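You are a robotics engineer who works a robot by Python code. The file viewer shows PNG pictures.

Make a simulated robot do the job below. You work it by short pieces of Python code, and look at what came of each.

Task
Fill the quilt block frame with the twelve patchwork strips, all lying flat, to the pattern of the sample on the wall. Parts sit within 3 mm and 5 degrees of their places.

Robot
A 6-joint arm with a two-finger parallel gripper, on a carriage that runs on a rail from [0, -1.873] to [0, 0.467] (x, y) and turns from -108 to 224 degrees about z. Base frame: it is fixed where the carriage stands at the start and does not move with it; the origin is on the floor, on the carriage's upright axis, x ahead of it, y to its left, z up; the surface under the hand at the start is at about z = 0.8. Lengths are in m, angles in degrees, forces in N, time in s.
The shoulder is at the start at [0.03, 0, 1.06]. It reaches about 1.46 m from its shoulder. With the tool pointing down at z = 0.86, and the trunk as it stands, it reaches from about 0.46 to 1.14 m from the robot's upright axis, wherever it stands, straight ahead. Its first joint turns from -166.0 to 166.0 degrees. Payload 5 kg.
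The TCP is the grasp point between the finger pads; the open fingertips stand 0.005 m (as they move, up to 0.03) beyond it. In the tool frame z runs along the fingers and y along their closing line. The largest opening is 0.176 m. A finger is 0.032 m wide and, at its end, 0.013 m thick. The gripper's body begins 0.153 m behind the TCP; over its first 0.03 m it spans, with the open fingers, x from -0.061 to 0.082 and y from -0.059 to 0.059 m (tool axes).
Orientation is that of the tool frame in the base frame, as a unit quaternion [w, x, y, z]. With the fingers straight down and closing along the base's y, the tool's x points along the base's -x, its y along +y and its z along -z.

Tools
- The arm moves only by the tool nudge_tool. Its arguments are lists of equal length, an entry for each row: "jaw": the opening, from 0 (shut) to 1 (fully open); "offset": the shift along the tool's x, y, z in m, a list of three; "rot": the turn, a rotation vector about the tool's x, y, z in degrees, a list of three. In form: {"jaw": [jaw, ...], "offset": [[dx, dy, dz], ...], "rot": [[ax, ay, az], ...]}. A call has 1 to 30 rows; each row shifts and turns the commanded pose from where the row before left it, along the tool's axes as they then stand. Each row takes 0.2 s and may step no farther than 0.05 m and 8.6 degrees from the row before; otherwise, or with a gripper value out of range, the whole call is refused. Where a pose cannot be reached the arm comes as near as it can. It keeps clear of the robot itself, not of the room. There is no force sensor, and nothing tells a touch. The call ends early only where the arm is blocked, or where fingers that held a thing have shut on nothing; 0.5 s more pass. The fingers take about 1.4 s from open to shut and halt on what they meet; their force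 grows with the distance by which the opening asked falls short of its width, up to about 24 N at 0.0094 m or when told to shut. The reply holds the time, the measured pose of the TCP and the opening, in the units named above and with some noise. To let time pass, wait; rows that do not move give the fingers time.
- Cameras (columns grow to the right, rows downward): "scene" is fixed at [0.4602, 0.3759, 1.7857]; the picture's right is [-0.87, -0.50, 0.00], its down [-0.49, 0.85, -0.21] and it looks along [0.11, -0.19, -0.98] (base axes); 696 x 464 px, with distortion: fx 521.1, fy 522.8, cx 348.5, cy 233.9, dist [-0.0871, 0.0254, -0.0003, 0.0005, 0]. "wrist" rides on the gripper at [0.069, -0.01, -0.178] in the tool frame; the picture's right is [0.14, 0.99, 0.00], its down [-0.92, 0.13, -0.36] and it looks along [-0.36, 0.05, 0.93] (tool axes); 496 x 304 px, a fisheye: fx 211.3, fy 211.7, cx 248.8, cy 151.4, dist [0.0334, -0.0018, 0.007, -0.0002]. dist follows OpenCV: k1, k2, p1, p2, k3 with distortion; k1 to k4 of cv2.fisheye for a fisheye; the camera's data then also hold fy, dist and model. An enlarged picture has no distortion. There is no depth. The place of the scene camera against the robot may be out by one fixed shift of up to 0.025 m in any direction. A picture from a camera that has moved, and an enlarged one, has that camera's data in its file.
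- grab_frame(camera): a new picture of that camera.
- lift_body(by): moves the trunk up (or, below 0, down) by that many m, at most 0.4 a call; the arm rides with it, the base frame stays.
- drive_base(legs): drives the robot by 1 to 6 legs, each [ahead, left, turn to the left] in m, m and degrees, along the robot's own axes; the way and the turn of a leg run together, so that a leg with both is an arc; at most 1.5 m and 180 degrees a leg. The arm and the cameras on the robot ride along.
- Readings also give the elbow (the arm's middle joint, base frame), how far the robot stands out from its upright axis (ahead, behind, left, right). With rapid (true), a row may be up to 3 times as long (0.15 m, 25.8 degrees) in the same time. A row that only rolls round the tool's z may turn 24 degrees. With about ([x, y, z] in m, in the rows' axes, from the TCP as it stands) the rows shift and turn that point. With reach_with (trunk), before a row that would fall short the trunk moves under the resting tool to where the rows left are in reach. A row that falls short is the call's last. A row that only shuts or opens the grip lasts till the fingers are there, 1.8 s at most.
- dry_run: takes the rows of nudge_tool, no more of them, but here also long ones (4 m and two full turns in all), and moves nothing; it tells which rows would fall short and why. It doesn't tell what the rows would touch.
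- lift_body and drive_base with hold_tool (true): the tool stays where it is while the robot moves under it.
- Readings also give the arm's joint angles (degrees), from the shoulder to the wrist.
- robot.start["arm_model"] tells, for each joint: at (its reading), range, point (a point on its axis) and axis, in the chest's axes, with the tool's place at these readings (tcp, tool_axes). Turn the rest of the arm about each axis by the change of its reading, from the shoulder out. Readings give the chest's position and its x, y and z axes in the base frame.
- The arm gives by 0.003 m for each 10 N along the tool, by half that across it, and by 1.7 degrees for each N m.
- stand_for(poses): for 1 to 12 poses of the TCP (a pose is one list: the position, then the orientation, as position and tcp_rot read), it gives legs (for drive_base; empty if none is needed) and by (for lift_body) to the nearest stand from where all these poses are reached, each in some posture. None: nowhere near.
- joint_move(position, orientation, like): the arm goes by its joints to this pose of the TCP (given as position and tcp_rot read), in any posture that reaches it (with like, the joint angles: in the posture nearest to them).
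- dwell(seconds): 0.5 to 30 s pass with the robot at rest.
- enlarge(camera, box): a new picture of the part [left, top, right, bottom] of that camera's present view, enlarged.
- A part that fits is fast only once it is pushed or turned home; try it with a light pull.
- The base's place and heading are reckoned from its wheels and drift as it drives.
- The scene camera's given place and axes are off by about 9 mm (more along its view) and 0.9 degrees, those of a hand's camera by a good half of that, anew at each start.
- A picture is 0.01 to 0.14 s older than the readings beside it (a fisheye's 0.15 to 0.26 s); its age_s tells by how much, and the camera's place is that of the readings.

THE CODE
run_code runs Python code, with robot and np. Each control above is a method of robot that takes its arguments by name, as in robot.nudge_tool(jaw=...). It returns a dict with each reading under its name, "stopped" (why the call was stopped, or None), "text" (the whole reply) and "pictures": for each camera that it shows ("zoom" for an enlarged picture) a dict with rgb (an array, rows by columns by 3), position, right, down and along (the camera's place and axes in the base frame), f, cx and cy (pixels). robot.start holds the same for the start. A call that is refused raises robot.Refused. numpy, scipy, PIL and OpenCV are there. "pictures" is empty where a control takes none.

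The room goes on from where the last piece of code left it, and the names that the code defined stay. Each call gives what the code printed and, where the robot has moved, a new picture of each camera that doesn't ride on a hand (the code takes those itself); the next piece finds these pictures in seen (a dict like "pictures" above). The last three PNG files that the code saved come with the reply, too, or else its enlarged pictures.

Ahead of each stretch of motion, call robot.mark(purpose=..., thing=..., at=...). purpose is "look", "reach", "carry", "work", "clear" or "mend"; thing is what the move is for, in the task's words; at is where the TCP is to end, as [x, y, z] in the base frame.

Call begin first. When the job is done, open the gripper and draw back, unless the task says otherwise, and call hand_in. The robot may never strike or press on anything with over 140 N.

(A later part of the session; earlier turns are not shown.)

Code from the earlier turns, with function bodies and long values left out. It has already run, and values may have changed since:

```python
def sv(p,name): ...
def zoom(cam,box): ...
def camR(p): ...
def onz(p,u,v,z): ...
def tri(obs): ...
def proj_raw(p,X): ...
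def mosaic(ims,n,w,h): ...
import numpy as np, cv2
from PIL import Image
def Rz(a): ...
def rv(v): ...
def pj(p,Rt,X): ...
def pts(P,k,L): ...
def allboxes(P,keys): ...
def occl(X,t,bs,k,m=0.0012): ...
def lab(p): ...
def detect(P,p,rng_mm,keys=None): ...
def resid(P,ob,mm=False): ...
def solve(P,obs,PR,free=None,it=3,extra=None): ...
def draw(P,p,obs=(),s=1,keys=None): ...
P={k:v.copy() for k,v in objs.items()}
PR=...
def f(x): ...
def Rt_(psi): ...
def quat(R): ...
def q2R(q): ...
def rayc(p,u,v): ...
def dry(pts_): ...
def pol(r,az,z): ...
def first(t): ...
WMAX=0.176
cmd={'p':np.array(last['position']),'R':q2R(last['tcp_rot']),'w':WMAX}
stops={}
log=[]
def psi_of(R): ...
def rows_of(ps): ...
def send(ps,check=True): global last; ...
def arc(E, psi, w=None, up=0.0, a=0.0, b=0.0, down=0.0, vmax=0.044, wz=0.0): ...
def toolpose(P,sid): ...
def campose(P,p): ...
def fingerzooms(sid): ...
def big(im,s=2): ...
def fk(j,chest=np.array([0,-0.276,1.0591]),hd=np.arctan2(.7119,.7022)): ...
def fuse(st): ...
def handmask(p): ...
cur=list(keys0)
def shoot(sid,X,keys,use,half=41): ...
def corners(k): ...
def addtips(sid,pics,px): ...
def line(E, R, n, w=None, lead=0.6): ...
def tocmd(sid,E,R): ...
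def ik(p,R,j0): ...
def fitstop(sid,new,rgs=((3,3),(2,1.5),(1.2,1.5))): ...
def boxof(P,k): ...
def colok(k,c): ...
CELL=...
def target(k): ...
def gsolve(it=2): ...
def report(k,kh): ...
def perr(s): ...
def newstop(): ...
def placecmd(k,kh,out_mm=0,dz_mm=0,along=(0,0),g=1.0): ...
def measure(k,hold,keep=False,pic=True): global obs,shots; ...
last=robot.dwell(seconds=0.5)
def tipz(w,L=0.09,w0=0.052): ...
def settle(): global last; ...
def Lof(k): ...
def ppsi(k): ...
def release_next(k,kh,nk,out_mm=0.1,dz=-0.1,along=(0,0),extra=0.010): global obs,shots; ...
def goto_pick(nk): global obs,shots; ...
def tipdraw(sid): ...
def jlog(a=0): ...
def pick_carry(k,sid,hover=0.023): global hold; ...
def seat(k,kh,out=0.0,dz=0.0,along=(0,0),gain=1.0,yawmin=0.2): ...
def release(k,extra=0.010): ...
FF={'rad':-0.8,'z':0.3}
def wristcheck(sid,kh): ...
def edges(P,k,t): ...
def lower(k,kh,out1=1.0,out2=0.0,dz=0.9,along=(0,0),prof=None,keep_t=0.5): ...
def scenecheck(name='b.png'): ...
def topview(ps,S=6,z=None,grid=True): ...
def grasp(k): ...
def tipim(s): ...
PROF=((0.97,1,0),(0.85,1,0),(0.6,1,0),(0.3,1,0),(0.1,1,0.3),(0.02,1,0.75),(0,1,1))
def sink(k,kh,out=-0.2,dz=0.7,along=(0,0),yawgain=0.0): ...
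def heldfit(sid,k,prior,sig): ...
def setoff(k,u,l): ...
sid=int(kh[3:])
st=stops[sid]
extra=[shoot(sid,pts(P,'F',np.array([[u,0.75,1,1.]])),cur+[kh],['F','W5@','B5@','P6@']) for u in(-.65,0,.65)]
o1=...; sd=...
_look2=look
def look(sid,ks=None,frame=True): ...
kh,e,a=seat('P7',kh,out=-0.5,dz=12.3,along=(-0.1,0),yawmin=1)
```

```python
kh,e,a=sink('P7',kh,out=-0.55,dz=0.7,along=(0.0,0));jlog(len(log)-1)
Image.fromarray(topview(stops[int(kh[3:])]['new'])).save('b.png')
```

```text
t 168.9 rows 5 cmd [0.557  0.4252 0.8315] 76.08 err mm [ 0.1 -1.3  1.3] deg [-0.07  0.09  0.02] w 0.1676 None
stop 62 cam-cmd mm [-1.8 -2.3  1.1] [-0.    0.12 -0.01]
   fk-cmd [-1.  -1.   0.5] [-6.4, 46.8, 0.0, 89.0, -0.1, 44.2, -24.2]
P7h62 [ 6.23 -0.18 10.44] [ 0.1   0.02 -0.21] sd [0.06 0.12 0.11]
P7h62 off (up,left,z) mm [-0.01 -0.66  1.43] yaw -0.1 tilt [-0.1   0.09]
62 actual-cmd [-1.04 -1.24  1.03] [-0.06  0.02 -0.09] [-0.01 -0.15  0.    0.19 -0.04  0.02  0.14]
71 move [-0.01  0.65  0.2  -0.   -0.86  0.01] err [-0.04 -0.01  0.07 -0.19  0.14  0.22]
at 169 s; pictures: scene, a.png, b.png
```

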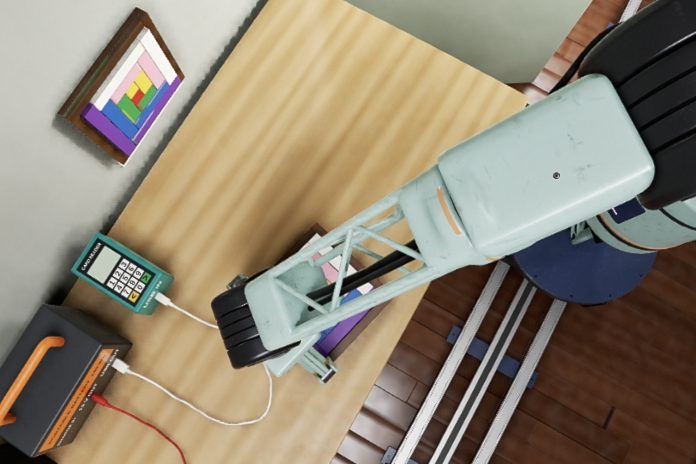

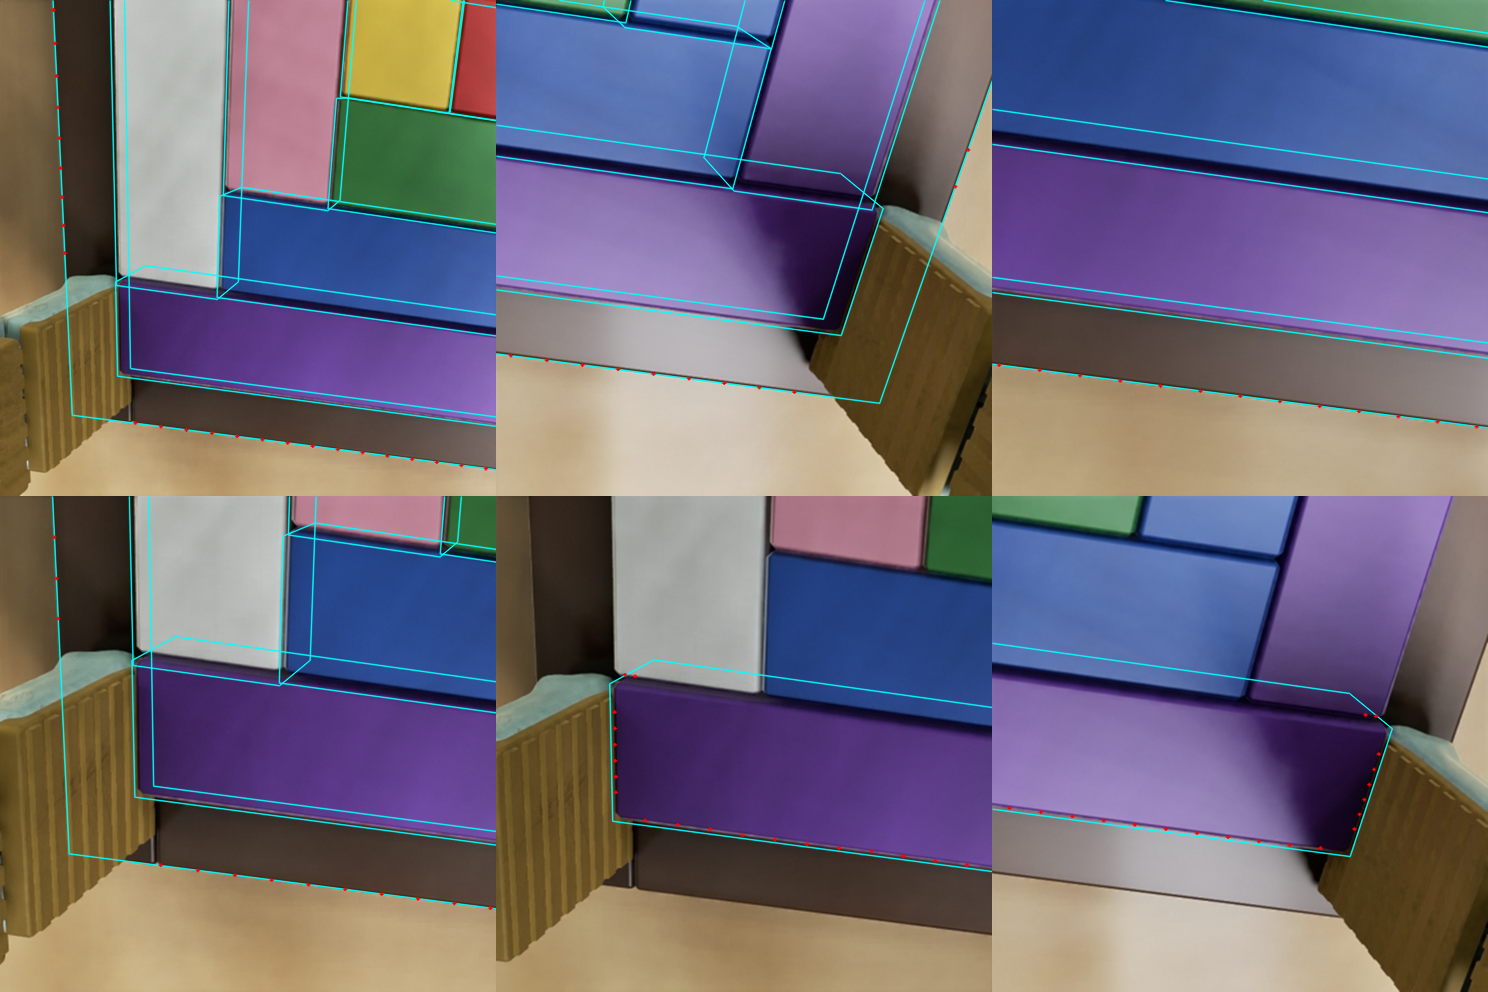

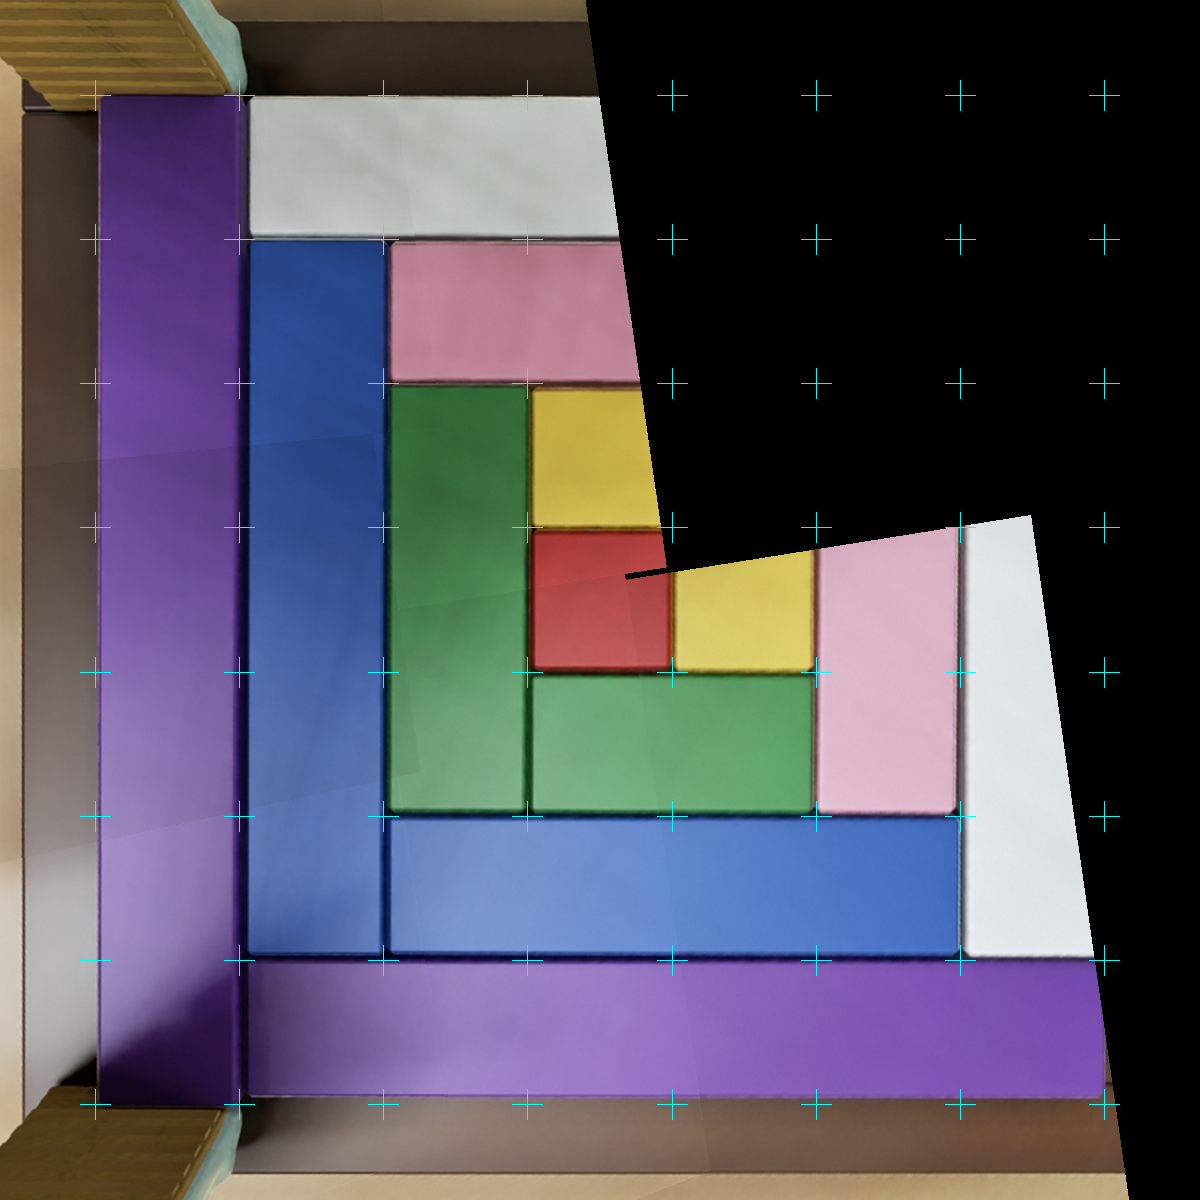

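```python
release('P7');assert last['grip_width']>0.171
E=np.array([0.53,0.13,1.0]);robot.mark(purpose='clear',thing='quilt block frame',at=E.tolist())
send(arc(E,psi_of(cmd['R']),WMAX,up=0.03,a=0.07));settle()
sid=newstop();new=_look2(sid,[],True)+[shoot(sid,pts(P,'F',np.array([[a,b,1,1.] for a in(-1,1) for b in(-1,1)])),cur,['F'])];o1=fitstop(sid,new)
q=zoom('scene',[200,215,436,385]);q.update(stop='scene')
Image.fromarray(topview([q])).save('a.png');Image.fromarray(topview(new[::-1])).save('b.png');Image.fromarray(big(new[-1]['rgb'])).save('c.png')
```

```text
t 170.0 rows 1 cmd [0.557  0.4252 0.8315] 76.08 err mm [-1.3 -0.5 -0.2] deg [-0.   -0.    0.11] w 0.1761 None
t 172.7 rows 11 cmd [0.53 0.13 1.  ] 76.08 err mm [-2.4  1.  -0.6] deg [ 0.23 -0.11  0.02] w 0.1761 None
stop 63 cam-cmd mm [-1.2 -1.  -1.4] [-0.15 -0.1  -0.04]
   fk-cmd [-2.1 -0.6 -2.6] [8.2, 21.9, 0.0, 115.3, -0.1, 42.9, -38.8]
at 173 s; pictures: scene, a.png, b.png, c.png
```

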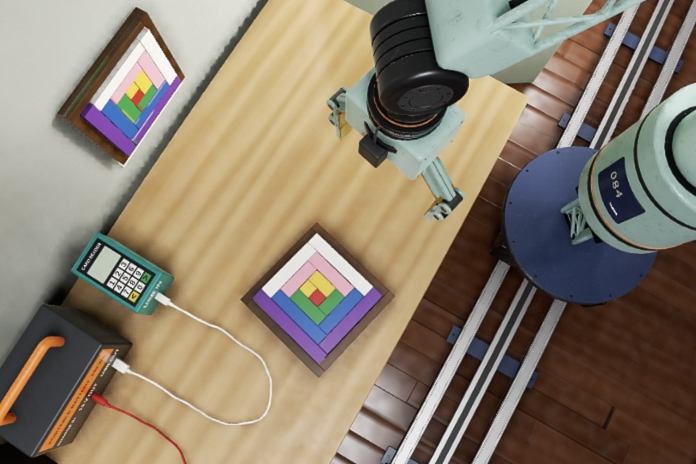

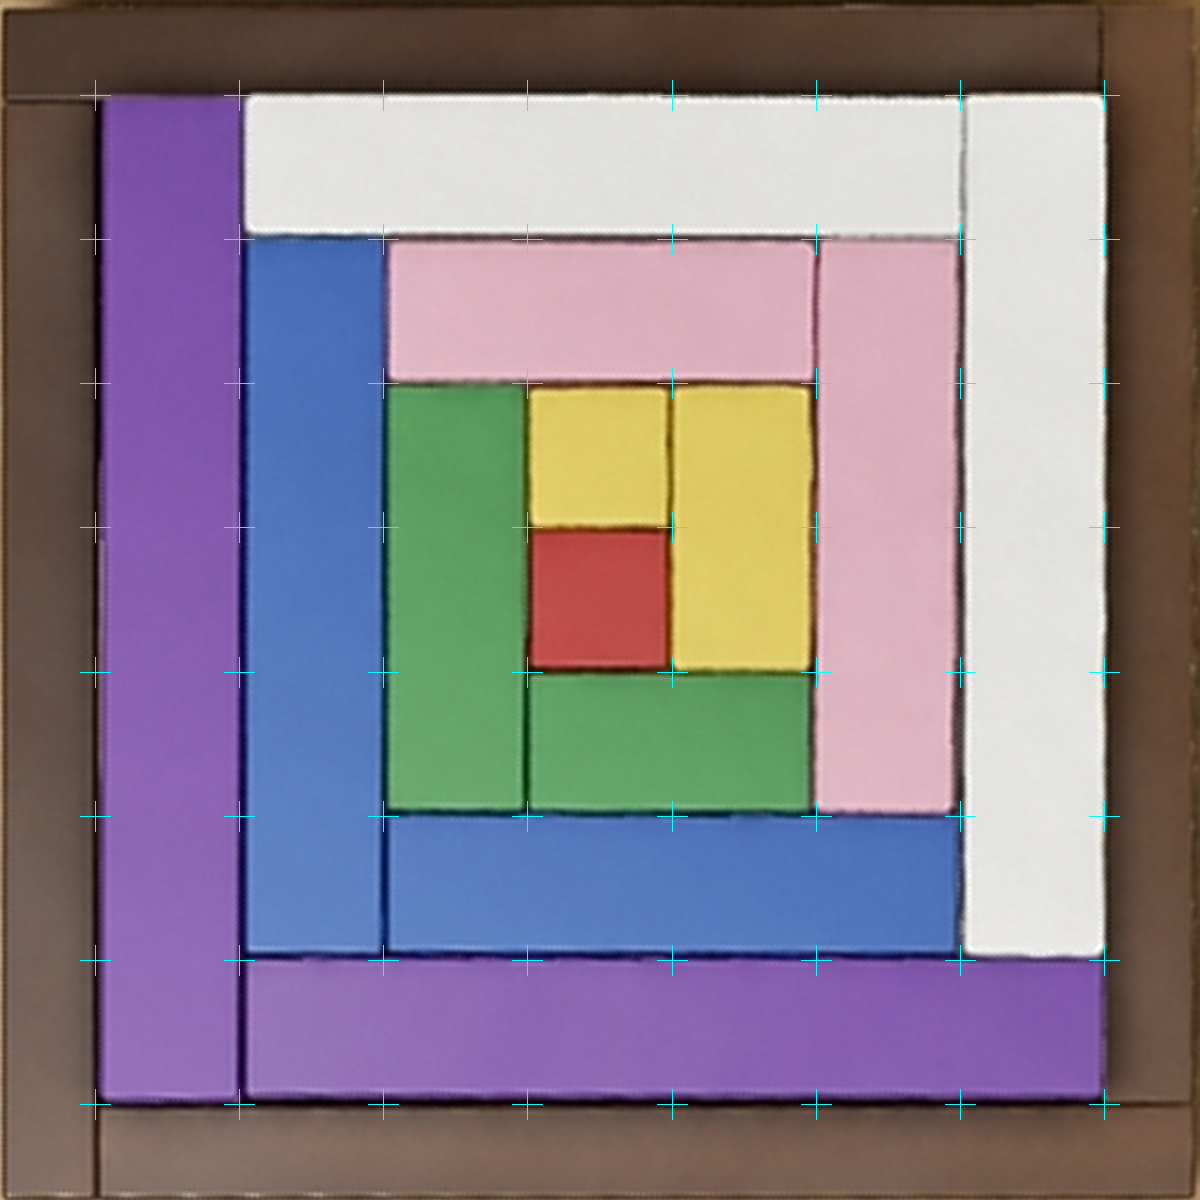

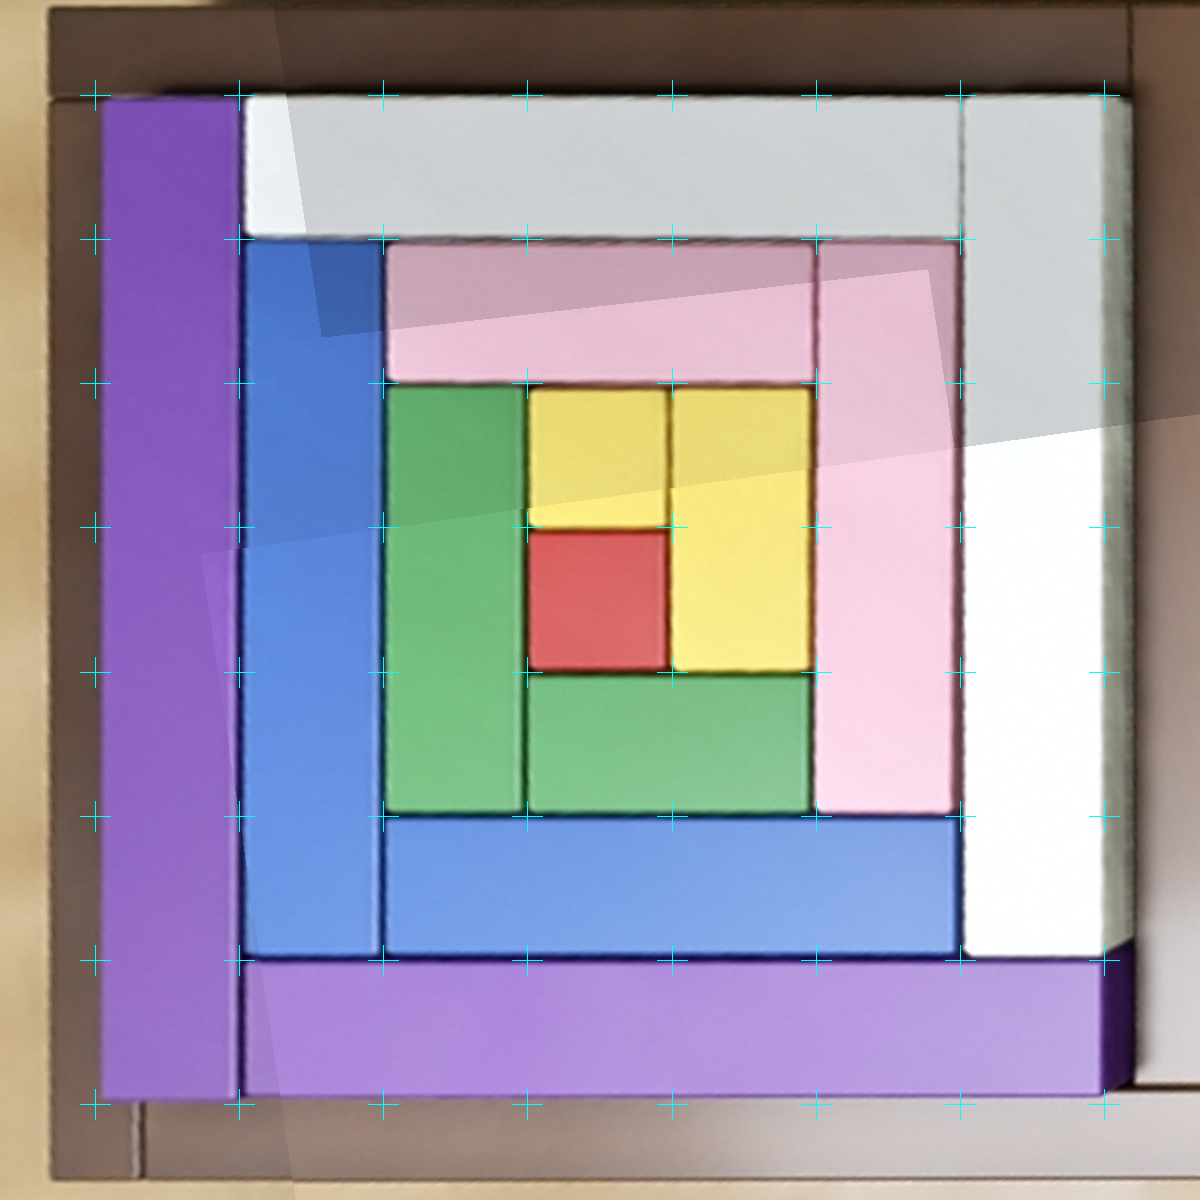

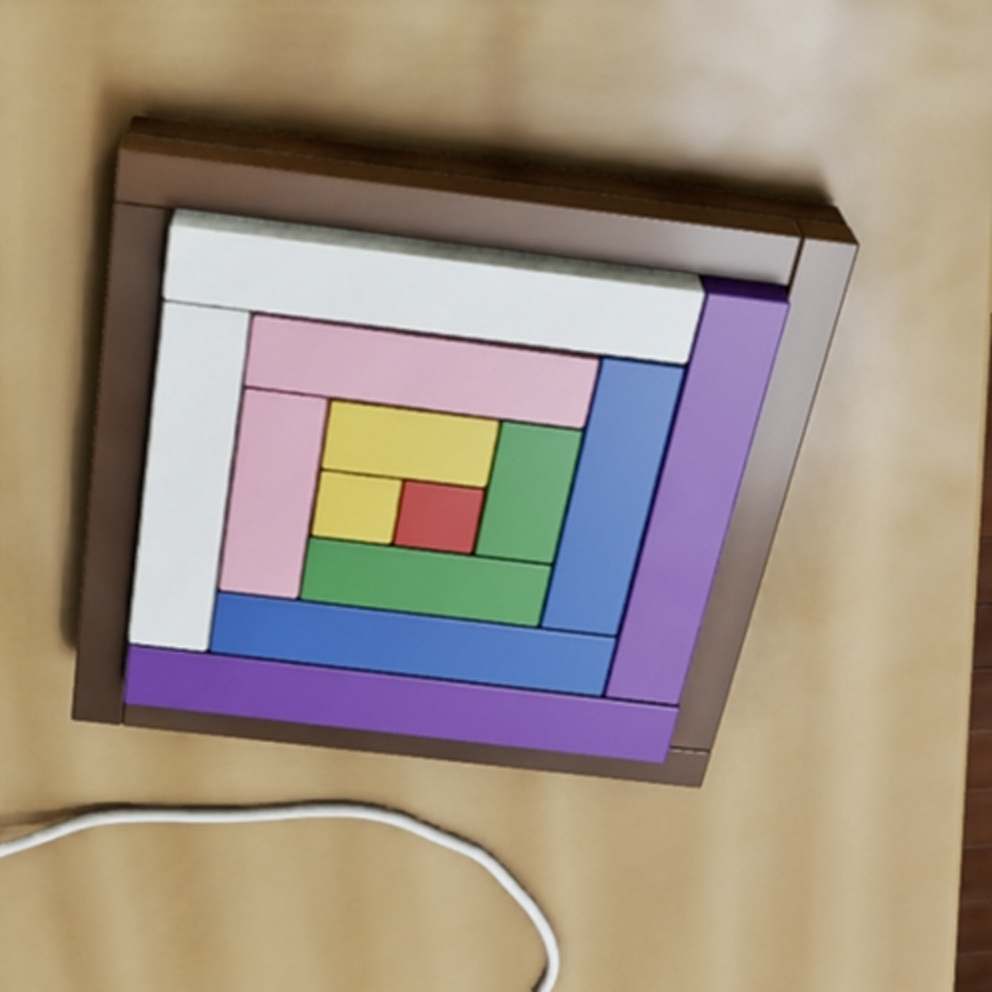

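Request:
hand_in()

```text
Handed in.
```

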